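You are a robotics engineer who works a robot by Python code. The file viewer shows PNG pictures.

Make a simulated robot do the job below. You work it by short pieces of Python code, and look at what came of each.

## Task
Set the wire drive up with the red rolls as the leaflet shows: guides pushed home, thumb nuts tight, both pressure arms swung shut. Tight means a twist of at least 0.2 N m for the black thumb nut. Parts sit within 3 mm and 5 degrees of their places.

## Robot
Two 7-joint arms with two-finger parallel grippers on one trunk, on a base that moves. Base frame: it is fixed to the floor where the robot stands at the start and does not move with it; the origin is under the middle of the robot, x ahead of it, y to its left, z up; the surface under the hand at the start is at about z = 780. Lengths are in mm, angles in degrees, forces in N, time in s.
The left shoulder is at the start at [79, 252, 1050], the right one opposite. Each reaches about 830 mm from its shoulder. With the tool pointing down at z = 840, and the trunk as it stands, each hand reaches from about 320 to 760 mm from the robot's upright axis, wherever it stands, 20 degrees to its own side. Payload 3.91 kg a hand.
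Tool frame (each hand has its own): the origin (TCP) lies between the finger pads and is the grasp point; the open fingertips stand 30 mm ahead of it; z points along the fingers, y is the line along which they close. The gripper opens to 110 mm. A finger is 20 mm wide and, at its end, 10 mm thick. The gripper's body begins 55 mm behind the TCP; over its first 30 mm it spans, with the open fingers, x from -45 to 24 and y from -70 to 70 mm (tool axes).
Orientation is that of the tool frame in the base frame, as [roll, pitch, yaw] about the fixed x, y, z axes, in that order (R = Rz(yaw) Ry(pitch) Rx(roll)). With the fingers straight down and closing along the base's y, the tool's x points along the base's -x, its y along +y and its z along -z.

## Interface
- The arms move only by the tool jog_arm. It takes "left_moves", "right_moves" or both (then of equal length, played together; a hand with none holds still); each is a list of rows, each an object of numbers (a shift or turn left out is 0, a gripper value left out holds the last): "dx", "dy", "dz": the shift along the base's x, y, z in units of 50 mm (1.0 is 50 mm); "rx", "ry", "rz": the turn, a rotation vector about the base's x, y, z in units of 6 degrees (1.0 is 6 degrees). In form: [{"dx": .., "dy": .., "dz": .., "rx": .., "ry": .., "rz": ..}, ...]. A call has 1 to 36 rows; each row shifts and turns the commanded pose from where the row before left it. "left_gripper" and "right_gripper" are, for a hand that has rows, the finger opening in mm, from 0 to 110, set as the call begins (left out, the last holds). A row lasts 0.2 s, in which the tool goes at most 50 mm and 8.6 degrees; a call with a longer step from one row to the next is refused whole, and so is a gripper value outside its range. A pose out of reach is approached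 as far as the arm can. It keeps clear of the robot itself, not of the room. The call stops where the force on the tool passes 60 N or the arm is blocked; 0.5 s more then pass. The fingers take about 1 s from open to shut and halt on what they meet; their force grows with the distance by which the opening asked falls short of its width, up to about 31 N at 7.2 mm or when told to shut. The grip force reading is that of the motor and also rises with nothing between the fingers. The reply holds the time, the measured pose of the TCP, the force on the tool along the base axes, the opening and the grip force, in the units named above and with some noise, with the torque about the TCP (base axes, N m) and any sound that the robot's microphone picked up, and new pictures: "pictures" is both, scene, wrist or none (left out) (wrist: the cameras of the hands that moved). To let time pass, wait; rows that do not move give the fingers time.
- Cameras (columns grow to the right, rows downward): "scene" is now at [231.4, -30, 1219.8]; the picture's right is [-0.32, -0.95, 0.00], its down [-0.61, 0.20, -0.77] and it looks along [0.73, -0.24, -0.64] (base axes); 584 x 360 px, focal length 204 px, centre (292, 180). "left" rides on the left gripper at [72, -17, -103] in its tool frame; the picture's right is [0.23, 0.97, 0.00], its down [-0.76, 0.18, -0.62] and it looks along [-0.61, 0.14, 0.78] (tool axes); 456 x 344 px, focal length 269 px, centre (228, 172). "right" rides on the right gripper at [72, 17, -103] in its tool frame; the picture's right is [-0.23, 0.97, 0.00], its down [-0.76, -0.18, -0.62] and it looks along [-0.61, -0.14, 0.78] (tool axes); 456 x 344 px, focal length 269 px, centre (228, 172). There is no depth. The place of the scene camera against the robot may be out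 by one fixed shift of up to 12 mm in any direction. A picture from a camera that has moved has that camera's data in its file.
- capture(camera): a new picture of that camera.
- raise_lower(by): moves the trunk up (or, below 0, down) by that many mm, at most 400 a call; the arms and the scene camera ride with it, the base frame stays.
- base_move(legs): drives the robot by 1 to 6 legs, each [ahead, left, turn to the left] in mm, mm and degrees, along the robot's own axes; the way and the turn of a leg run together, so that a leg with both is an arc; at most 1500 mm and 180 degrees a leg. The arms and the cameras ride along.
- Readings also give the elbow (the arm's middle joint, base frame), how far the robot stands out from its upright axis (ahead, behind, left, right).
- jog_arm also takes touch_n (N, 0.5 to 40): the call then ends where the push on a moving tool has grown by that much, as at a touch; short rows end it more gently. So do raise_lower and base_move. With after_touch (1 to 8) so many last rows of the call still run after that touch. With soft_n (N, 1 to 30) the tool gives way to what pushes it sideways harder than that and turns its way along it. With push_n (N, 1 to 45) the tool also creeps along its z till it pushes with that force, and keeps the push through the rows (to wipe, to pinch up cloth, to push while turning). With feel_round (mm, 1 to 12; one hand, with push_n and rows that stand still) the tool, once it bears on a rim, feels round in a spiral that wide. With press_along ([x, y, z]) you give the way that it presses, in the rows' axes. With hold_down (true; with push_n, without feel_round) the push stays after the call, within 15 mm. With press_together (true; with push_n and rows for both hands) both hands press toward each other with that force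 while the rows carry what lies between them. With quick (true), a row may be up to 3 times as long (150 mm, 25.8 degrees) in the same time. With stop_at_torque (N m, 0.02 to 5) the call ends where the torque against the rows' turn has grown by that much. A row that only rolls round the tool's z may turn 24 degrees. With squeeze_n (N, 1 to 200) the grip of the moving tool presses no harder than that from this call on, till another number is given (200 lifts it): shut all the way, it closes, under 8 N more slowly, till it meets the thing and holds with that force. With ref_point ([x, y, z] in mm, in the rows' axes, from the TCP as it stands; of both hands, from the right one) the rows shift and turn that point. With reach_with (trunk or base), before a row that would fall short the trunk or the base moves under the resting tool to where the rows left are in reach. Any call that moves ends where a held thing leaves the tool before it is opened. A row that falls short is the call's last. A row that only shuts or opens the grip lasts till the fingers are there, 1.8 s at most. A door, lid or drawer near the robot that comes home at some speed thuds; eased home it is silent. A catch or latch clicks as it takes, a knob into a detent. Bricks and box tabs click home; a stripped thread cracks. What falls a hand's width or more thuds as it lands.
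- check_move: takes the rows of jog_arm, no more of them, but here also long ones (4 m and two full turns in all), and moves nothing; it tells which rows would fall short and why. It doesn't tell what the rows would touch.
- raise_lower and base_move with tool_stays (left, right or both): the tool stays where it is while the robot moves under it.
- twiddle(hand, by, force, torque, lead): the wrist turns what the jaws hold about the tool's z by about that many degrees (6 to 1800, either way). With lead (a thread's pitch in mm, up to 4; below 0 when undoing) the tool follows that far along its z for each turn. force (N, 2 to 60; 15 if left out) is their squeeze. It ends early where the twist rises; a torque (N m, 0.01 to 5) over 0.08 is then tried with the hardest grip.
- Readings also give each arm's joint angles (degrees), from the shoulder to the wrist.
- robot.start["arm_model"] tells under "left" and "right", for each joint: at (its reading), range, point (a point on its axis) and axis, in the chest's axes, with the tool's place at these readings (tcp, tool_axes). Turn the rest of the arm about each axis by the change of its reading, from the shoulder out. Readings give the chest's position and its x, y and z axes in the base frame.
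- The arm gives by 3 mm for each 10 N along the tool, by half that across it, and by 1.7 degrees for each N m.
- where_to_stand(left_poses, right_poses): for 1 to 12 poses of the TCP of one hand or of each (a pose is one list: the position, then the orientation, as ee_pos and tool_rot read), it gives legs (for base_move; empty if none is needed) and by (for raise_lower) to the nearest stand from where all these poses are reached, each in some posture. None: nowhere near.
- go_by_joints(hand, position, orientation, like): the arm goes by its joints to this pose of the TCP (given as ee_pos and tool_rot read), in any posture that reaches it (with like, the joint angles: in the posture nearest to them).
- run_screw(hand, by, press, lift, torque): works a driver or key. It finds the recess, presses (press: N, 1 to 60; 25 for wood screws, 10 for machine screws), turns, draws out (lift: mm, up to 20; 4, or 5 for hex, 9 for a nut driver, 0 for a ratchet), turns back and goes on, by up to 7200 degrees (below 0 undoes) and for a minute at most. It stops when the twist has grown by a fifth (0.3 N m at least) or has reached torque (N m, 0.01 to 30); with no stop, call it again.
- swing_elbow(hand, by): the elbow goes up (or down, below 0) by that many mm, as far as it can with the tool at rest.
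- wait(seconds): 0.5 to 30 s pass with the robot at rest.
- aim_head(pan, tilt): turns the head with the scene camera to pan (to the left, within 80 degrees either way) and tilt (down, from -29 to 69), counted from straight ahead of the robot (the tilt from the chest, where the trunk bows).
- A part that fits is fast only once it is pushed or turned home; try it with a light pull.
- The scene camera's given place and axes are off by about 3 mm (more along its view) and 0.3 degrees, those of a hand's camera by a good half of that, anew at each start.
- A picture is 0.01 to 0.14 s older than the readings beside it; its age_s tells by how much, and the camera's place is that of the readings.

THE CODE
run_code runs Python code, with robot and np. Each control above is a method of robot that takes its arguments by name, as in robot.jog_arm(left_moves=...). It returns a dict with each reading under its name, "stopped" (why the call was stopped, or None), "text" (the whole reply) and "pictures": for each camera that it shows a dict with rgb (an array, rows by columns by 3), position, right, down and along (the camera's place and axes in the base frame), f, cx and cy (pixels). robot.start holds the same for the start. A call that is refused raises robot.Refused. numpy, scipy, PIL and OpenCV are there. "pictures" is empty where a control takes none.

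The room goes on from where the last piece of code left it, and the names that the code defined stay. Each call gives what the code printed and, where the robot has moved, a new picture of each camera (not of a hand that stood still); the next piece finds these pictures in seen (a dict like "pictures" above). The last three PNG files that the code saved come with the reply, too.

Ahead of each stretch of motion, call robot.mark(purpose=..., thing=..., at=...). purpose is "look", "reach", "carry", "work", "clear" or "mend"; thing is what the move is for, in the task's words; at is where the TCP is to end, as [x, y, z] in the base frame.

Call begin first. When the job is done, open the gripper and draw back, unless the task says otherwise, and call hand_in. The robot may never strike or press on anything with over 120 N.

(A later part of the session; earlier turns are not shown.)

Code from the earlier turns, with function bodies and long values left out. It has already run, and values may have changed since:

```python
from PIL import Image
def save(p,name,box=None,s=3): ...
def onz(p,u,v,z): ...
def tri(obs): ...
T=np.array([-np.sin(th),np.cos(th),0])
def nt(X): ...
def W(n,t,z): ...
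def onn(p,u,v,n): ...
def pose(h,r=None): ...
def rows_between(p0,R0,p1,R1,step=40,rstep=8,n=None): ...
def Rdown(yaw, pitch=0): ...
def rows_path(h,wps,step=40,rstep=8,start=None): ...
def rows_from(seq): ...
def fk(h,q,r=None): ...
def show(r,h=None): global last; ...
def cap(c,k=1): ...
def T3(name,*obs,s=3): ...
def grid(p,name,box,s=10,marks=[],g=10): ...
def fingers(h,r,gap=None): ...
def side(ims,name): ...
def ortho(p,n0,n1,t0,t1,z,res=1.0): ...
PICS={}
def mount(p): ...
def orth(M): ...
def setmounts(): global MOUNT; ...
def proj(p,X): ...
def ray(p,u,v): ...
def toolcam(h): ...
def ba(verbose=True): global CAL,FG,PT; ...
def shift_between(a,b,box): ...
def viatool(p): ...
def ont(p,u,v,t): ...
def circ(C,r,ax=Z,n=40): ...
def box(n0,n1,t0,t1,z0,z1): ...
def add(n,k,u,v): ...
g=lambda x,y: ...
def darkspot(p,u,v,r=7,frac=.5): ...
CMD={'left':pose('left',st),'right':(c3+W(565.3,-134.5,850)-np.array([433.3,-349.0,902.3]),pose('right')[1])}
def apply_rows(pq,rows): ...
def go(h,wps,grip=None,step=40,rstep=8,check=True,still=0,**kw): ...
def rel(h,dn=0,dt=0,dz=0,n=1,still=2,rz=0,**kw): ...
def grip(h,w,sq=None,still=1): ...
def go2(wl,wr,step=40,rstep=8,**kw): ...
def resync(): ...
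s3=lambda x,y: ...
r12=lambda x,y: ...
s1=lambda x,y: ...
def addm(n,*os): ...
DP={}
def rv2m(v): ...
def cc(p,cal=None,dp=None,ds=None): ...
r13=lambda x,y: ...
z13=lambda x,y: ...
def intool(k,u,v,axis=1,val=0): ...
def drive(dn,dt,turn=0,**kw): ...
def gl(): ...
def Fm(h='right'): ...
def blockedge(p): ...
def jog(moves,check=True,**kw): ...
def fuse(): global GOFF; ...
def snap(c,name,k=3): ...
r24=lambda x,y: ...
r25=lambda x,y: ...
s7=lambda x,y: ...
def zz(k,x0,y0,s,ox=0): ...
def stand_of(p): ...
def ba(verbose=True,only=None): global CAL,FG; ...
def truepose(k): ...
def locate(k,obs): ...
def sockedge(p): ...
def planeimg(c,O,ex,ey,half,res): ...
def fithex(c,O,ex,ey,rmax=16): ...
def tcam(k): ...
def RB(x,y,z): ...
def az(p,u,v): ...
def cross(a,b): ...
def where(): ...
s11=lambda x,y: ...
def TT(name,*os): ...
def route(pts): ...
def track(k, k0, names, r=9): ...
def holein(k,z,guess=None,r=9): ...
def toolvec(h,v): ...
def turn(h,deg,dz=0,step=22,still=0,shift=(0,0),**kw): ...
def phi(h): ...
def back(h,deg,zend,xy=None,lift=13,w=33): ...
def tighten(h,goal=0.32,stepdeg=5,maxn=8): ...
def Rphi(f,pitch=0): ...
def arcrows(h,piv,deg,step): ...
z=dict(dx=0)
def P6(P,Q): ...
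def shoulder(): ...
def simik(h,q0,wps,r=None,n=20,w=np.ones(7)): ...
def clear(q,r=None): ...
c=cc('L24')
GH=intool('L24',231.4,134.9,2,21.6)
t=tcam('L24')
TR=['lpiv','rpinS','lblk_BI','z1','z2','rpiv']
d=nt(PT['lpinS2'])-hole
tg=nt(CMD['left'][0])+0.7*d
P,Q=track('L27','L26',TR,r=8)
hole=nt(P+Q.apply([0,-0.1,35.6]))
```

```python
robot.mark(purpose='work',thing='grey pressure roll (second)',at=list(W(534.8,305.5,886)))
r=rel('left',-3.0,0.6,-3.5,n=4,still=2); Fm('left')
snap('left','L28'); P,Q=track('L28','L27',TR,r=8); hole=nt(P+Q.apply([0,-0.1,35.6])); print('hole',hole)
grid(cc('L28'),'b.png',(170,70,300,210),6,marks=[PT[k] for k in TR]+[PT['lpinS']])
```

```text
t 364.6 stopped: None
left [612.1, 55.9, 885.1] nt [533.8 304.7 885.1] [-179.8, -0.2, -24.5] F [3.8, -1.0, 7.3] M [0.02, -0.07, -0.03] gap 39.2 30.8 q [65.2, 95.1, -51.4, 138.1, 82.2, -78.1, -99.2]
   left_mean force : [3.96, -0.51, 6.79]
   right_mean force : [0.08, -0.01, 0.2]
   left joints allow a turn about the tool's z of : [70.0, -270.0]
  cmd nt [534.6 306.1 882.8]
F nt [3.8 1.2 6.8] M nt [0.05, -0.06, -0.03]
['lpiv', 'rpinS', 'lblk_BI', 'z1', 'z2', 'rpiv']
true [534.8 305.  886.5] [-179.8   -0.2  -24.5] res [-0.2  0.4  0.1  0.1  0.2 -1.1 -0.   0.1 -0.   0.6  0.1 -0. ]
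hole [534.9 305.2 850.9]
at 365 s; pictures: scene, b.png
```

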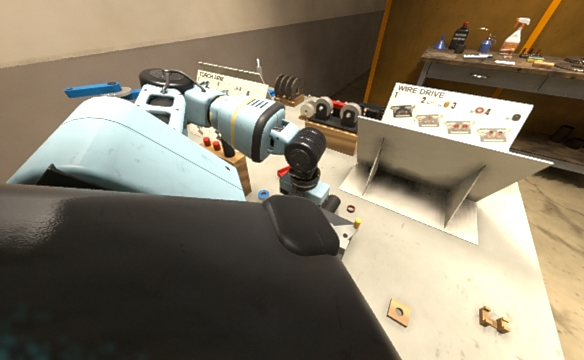

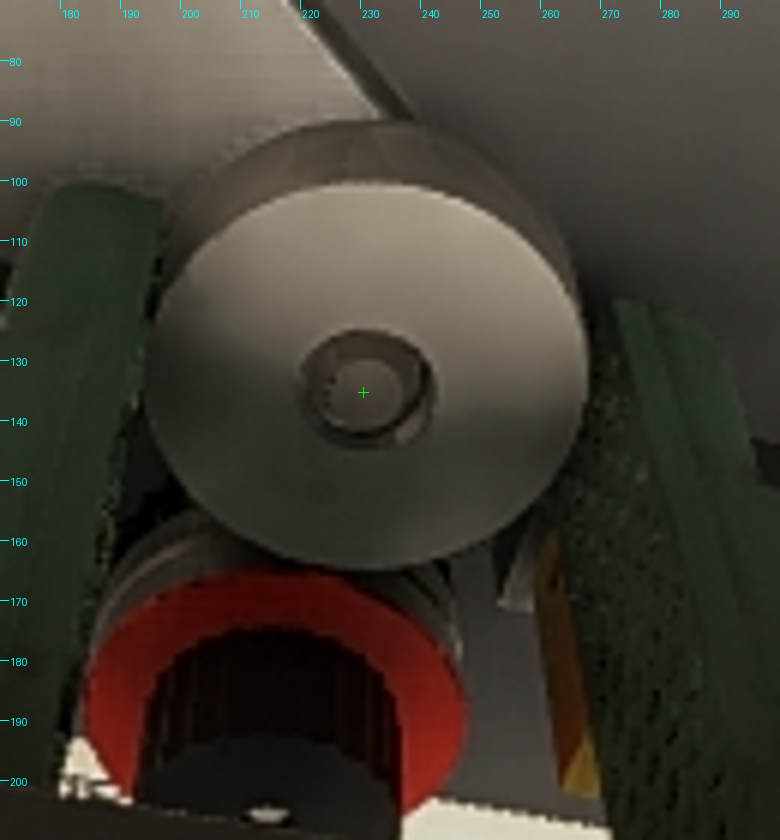

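```python
robot.mark(purpose='clear',thing='grey pressure roll (second)',at=list(W(590,320,1015)))
rows=[dict(dz=2/50),z]; st_=apply_rows(CMD['left'],rows)
rows+=rows_path('left',[(W(537,306,898),None),(W(538,306,935),None)],20,8,st_)
r=jog({'left':rows},True,left_gripper=47)
snap('left','L29')
r=go('left',[(W(590,320,1015),None)],grip=100,step=30,still=1)
snap('left','L30')
P,Q=track('L29','L25',TR,r=8); P,Q=track('L30','L24',TR,r=8)
grid(cc('L29'),'a.png',(70,20,410,210),3,marks=[PT[k] for k in TR]+[PT['lpinS']])
grid(cc('L30'),'b.png',(120,20,400,210),4,marks=[PT[k] for k in TR]+[PT['lpinS']])
```

```text
t 366.1 stopped: None
left [614.7, 54.5, 935.0] nt [536.8 304.5 935. ] [180.0, 0.0, -24.4] F [0.9, 0.4, 0.4] M [0.03, 0.01, 0.0] gap 47.3 0.0 q [69.4, 97.1, -45.1, 138.4, 91.3, -84.0, -101.1]
   left joints allow a turn about the tool's z of : [70.0, -270.0]
  cmd nt [538. 306. 935.]
t 367.5 stopped: None
left [666.3, 46.2, 1013.4] nt [ 587.1  318.4 1013.4] [-179.9, 0.1, -24.3] F [0.5, 0.6, 0.5] M [0.02, -0.01, 0.01] gap 99.7 0.0 q [75.2, 93.6, -34.0, 126.4, 100.3, -99.6, -109.6]
   left joints allow a turn about the tool's z of : [60.0, -280.0]
  cmd nt [ 590.  320. 1015.]
['lpiv', 'rpinS', 'lblk_BI', 'z1', 'z2', 'rpiv']
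true [536.5 304.7 935.8] [180.    0.  -24.4] res [ 0.2  0.2  0.2  0.1 -0.4 -0.   0.2 -0.3 -0.2  0.   0.1  0.2]
['lpiv', 'rpinS', 'lblk_BI', 'z1', 'z2']
true [ 586.9  318.1 1013.2] [180.    0.1 -24.4] res [-0.3  0.6  0.5  0.9 -0.8  1.1 -0.1  0.8  0.9 -3.5]
at 368 s; pictures: scene, left, a.png, b.png
```

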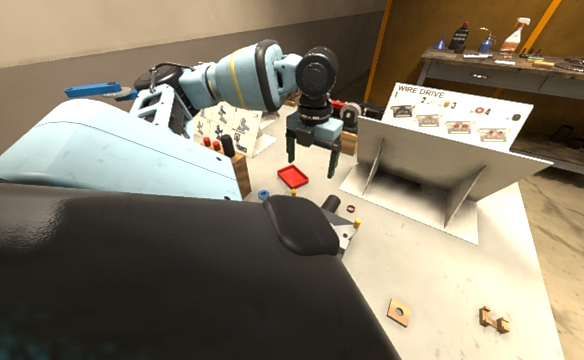

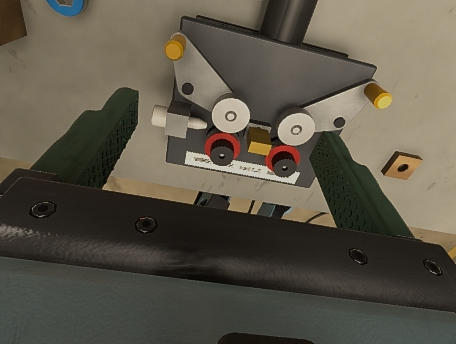

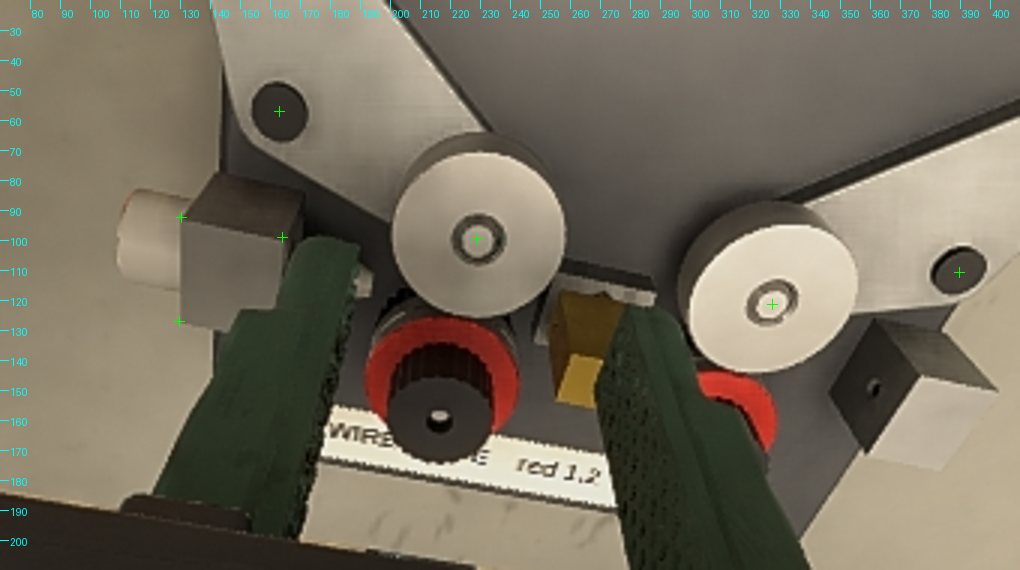

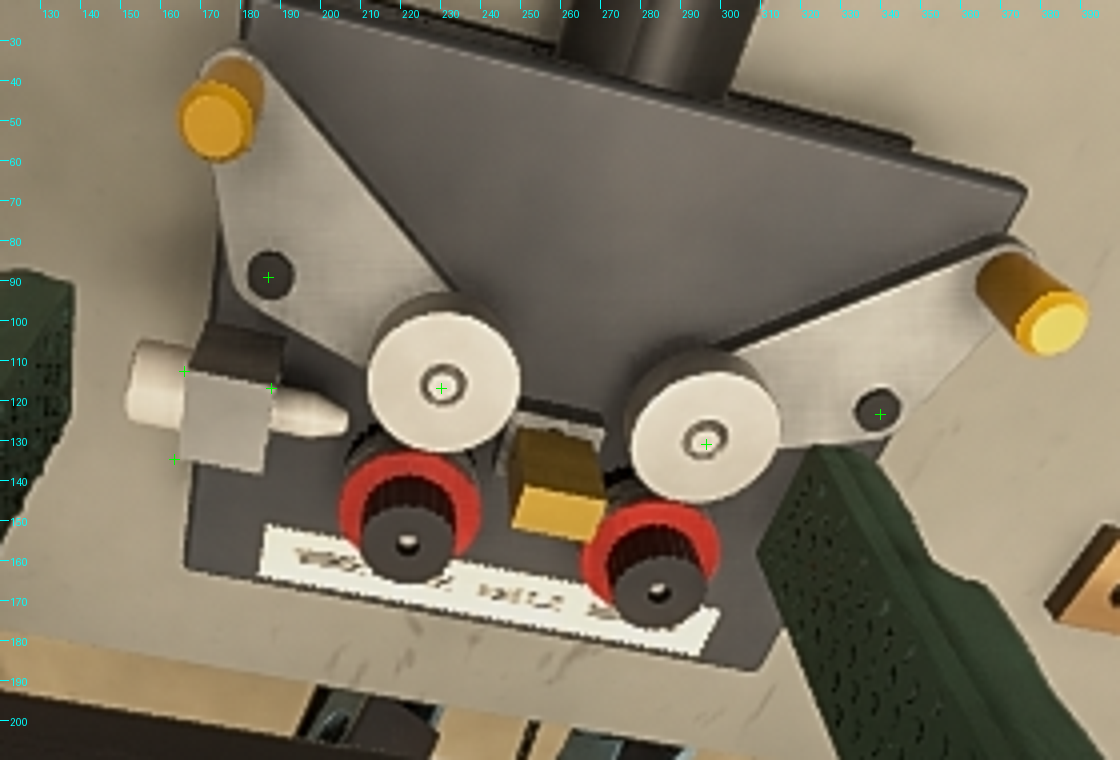

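```python
DP.pop('L30'); P,Q=track('L30','L24',['lpiv','rpinS','lblk_BI','z1'],r=8)
c=cc('L30')
print('tip',nt(onz(c,206.8,125,857)),'head end',nt(onz(c,151.5,120,868)),'block',nt(onz(c,165.8,123,869.5)))
print('grey L',nt(onz(c,230.7,116,865)),'grey R',nt(onz(c,296.4,129.8,865)),'knobs',nt(onz(c,174,51.3,880.5)),nt(onz(c,384.7,102,880.5)))
print('nuts',nt(onz(c,222,156,880)),nt(onz(c,284.7,168.3,880)))
for k in PICS:
    if k[0]=='L' and len(k)==3: print(k,nt(cc(k)['position']),end='; ')
grid(PICS['L16'],'a.png',(260,30,420,150),6)
grid(PICS['L17'],'b.png',(90,0,210,110),8)
print(list(PICS)[:40])
```

```text
['lpiv', 'rpinS', 'lblk_BI', 'z1']
true [ 586.9  318.1 1014.6] [-179.9    0.1  -24.3] res [ 0.1 -0.1  0.3  0.2 -0.5  0.2  0.3 -0. ]
tip [514.7 327.  857. ] head end [513.2 383.7 868. ] block [514.  368.9 869.5]
grey L [535.  305.4 865. ] grey R [535.7 233.7 865. ] knobs [588.7 366.9 880.5] [589.8 171.7 880.5]
nuts [494.4 305.1 880. ] [494.5 233.7 880. ]
L10 [ 501.7  234.9 1048.9]; L11 [ 497.3  234.7 1019. ]; L12 [ 498.   233.1 1013.4]; L13 [ 497.8  232.6 1005.6]; L14 [ 539.3  248.8 1004.3]; L15 [ 539.3  248.8 1000.2]; L16 [431.1 344.  999.5]; L17 [ 508.   435.  1028.9]; L18 [574.5 443.7 990.1]; L19 [580.5 442.7 989.4]; L20 [ 578.3  445.  1038. ]; L21 [872.3 469.7 963.1]; L22 [872.1 467.8 917.8]; L23 [872.1 467.7 917.8]; L24 [ 604.7  323.4 1060.8]; L25 [ 606.3  322.6 1019.8]; L26 [ 606.7  324.  1005.3]; L27 [607.5 322.5 988.5]; L28 [605.2 322.8 988.9]; L29 [ 607.3  323.  1037.9]; L30 [ 657.8  336.5 1116.6]; ['R2', 'S0', 'S1', 'S2', 'R0', 'L0', 'R3', 'R1', 'R3b', 'R4', 'R5', 'R6', 'R7', 'R8', 'R9', 'L1', 'R10', 'S3', 'L2', 'R11', 'R12', 'S4', 'R13', 'S5', 'R14', 'S6', 'R15', 'R16', 'R17', 'R18', 'R19', 'R20', 'R21', 'R22', 'R23', 'R24', 'R25', 'S7', 'R26', 'R27']
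at 368 s; pictures: a.png, b.png
```

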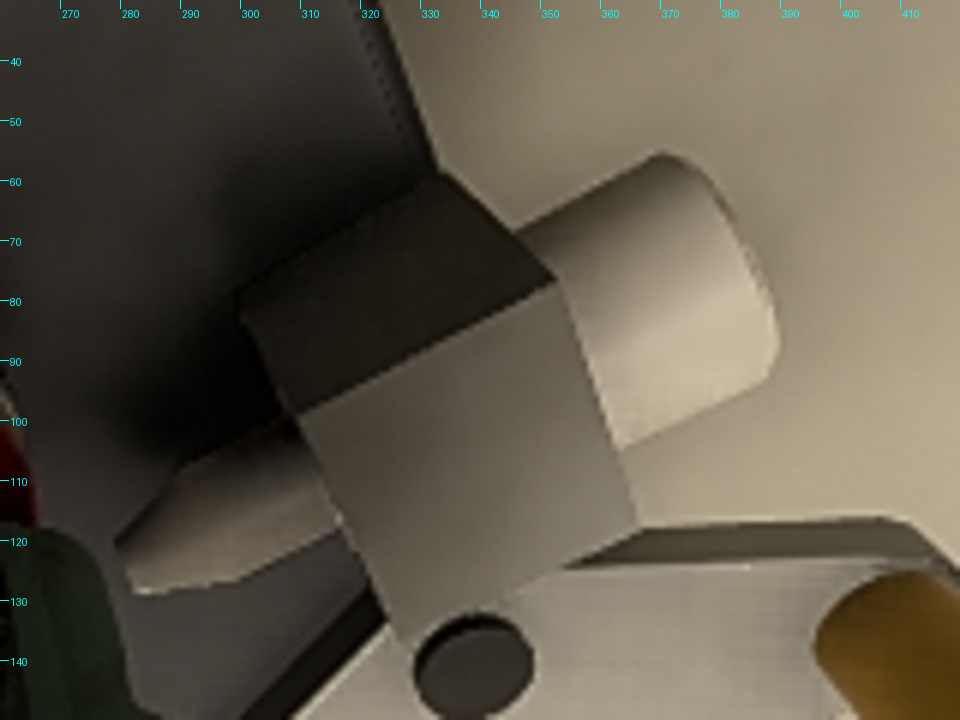

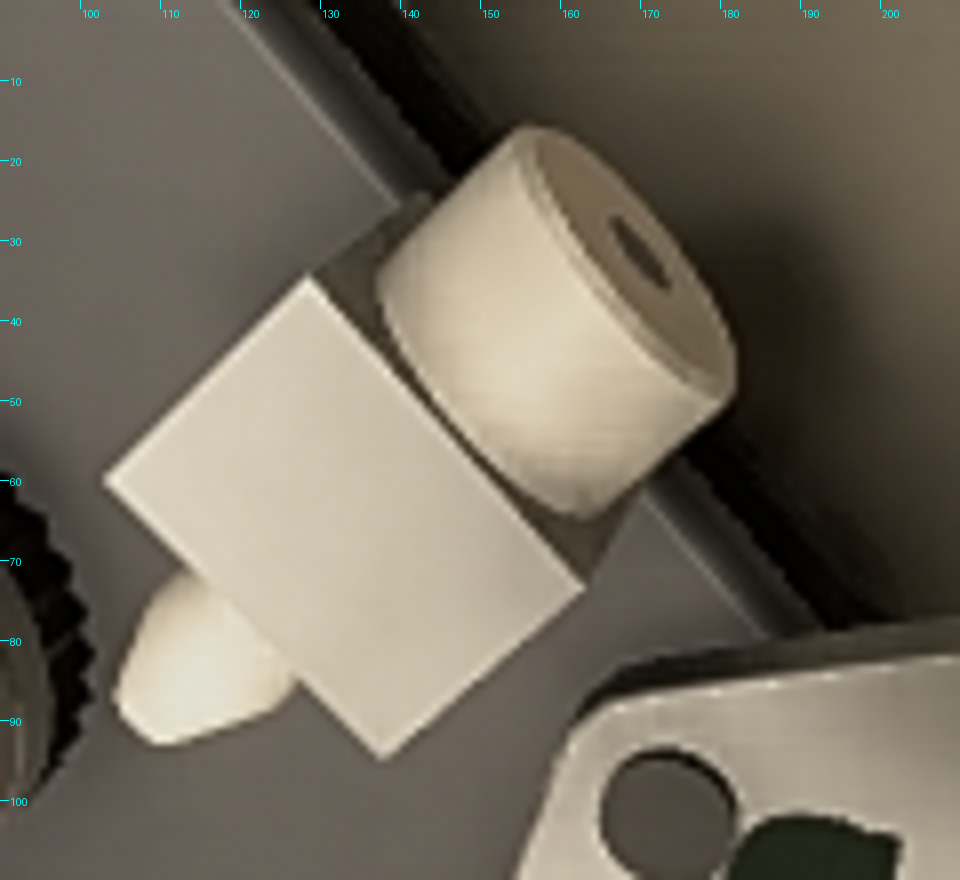

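```python
cands=[]
ctr_=(PT['leafBR']+PT['leafTR'])/2+T*200
for k in PICS:
    try:
        c=cc(k); dd=(ctr_-c['position'])@c['along']; u,v=proj(c,ctr_)
        if dd>0 and 30<u<2*c['cx']-30 and 10<v<2*c['cy']-30: cands.append((round(c['f']/dd,2),k,int(u),int(v)))
    except Exception as e: pass
cands.sort(reverse=True); print(cands[:12])
ims=[]
for _,k,u,v in cands[:4]:
    im=Image.fromarray(np.clip(PICS[k]['rgb'],0,255).astype(np.uint8)); ims.append(im.resize((im.width*3//2,im.height*3//2),Image.BICUBIC))
M_=Image.new('RGB',(1752,1080))
for i,im in enumerate(ims): M_.paste(im,((i%2)*876,(i//2)*540))
M_.save('a.png')
snap('scene','S23'); grid(cc('S23'),'b.png',(170,100,380,240),5,marks=[PT['torch'],PT['stoolFR'],PT['stoolBR'],PT['blue1'],PT['ring']])
```

```text
[(np.float64(0.65), 'R1', 237, 81), (np.float64(0.46), 'R2', 153, 70), (np.float64(0.41), 'S11', 36, 197), (np.float64(0.32), 'S12', 242, 161), (np.float64(0.31), 'S2', 509, 143), (np.float64(0.3), 'S9', 475, 140), (np.float64(0.3), 'S8', 475, 140), (np.float64(0.3), 'S7', 475, 141), (np.float64(0.3), 'S6', 475, 141), (np.float64(0.29), 'S5', 456, 138), (np.float64(0.29), 'S4', 456, 138), (np.float64(0.29), 'S3', 456, 138)]
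at 368 s; pictures: a.png, b.png
```

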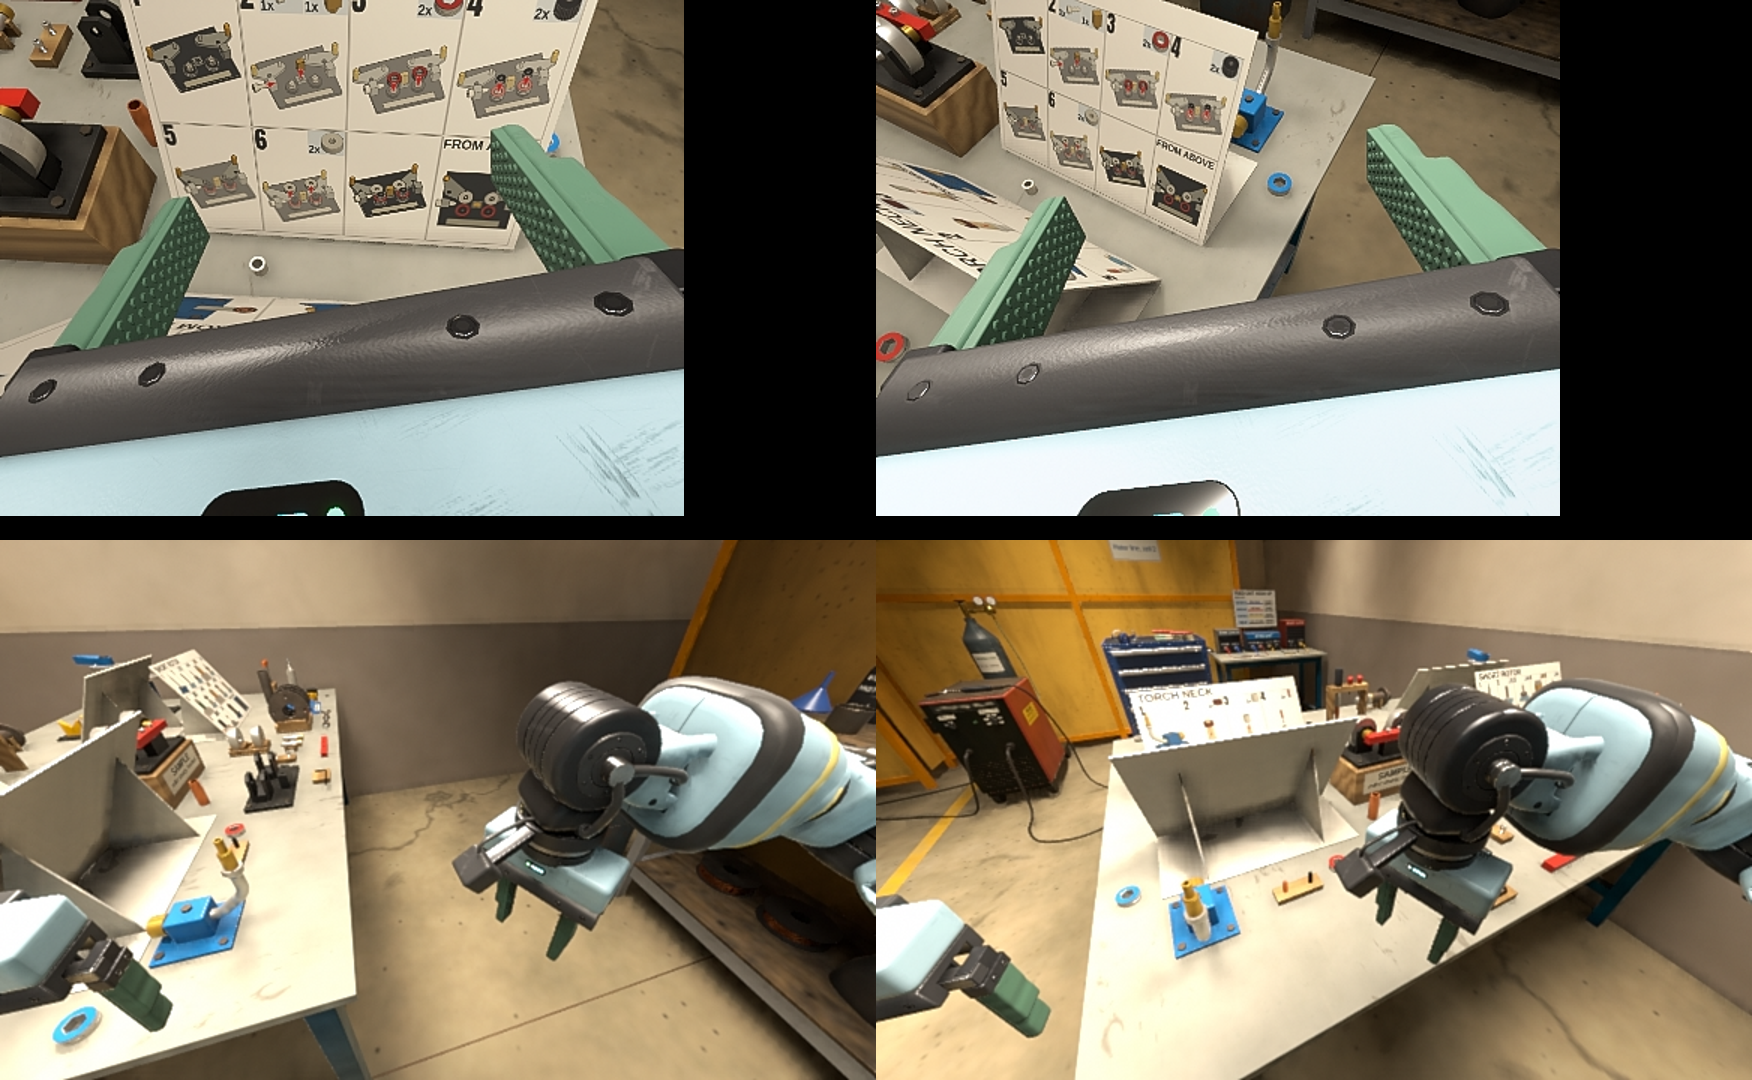

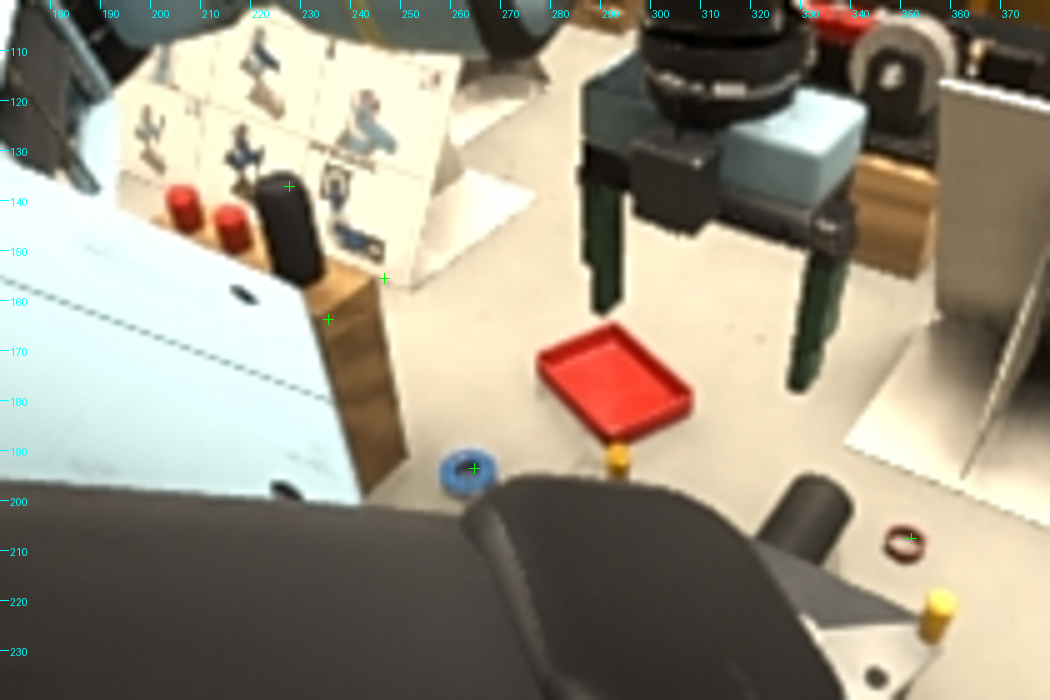

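Request:
hand_in()

```text
Handed in.
```

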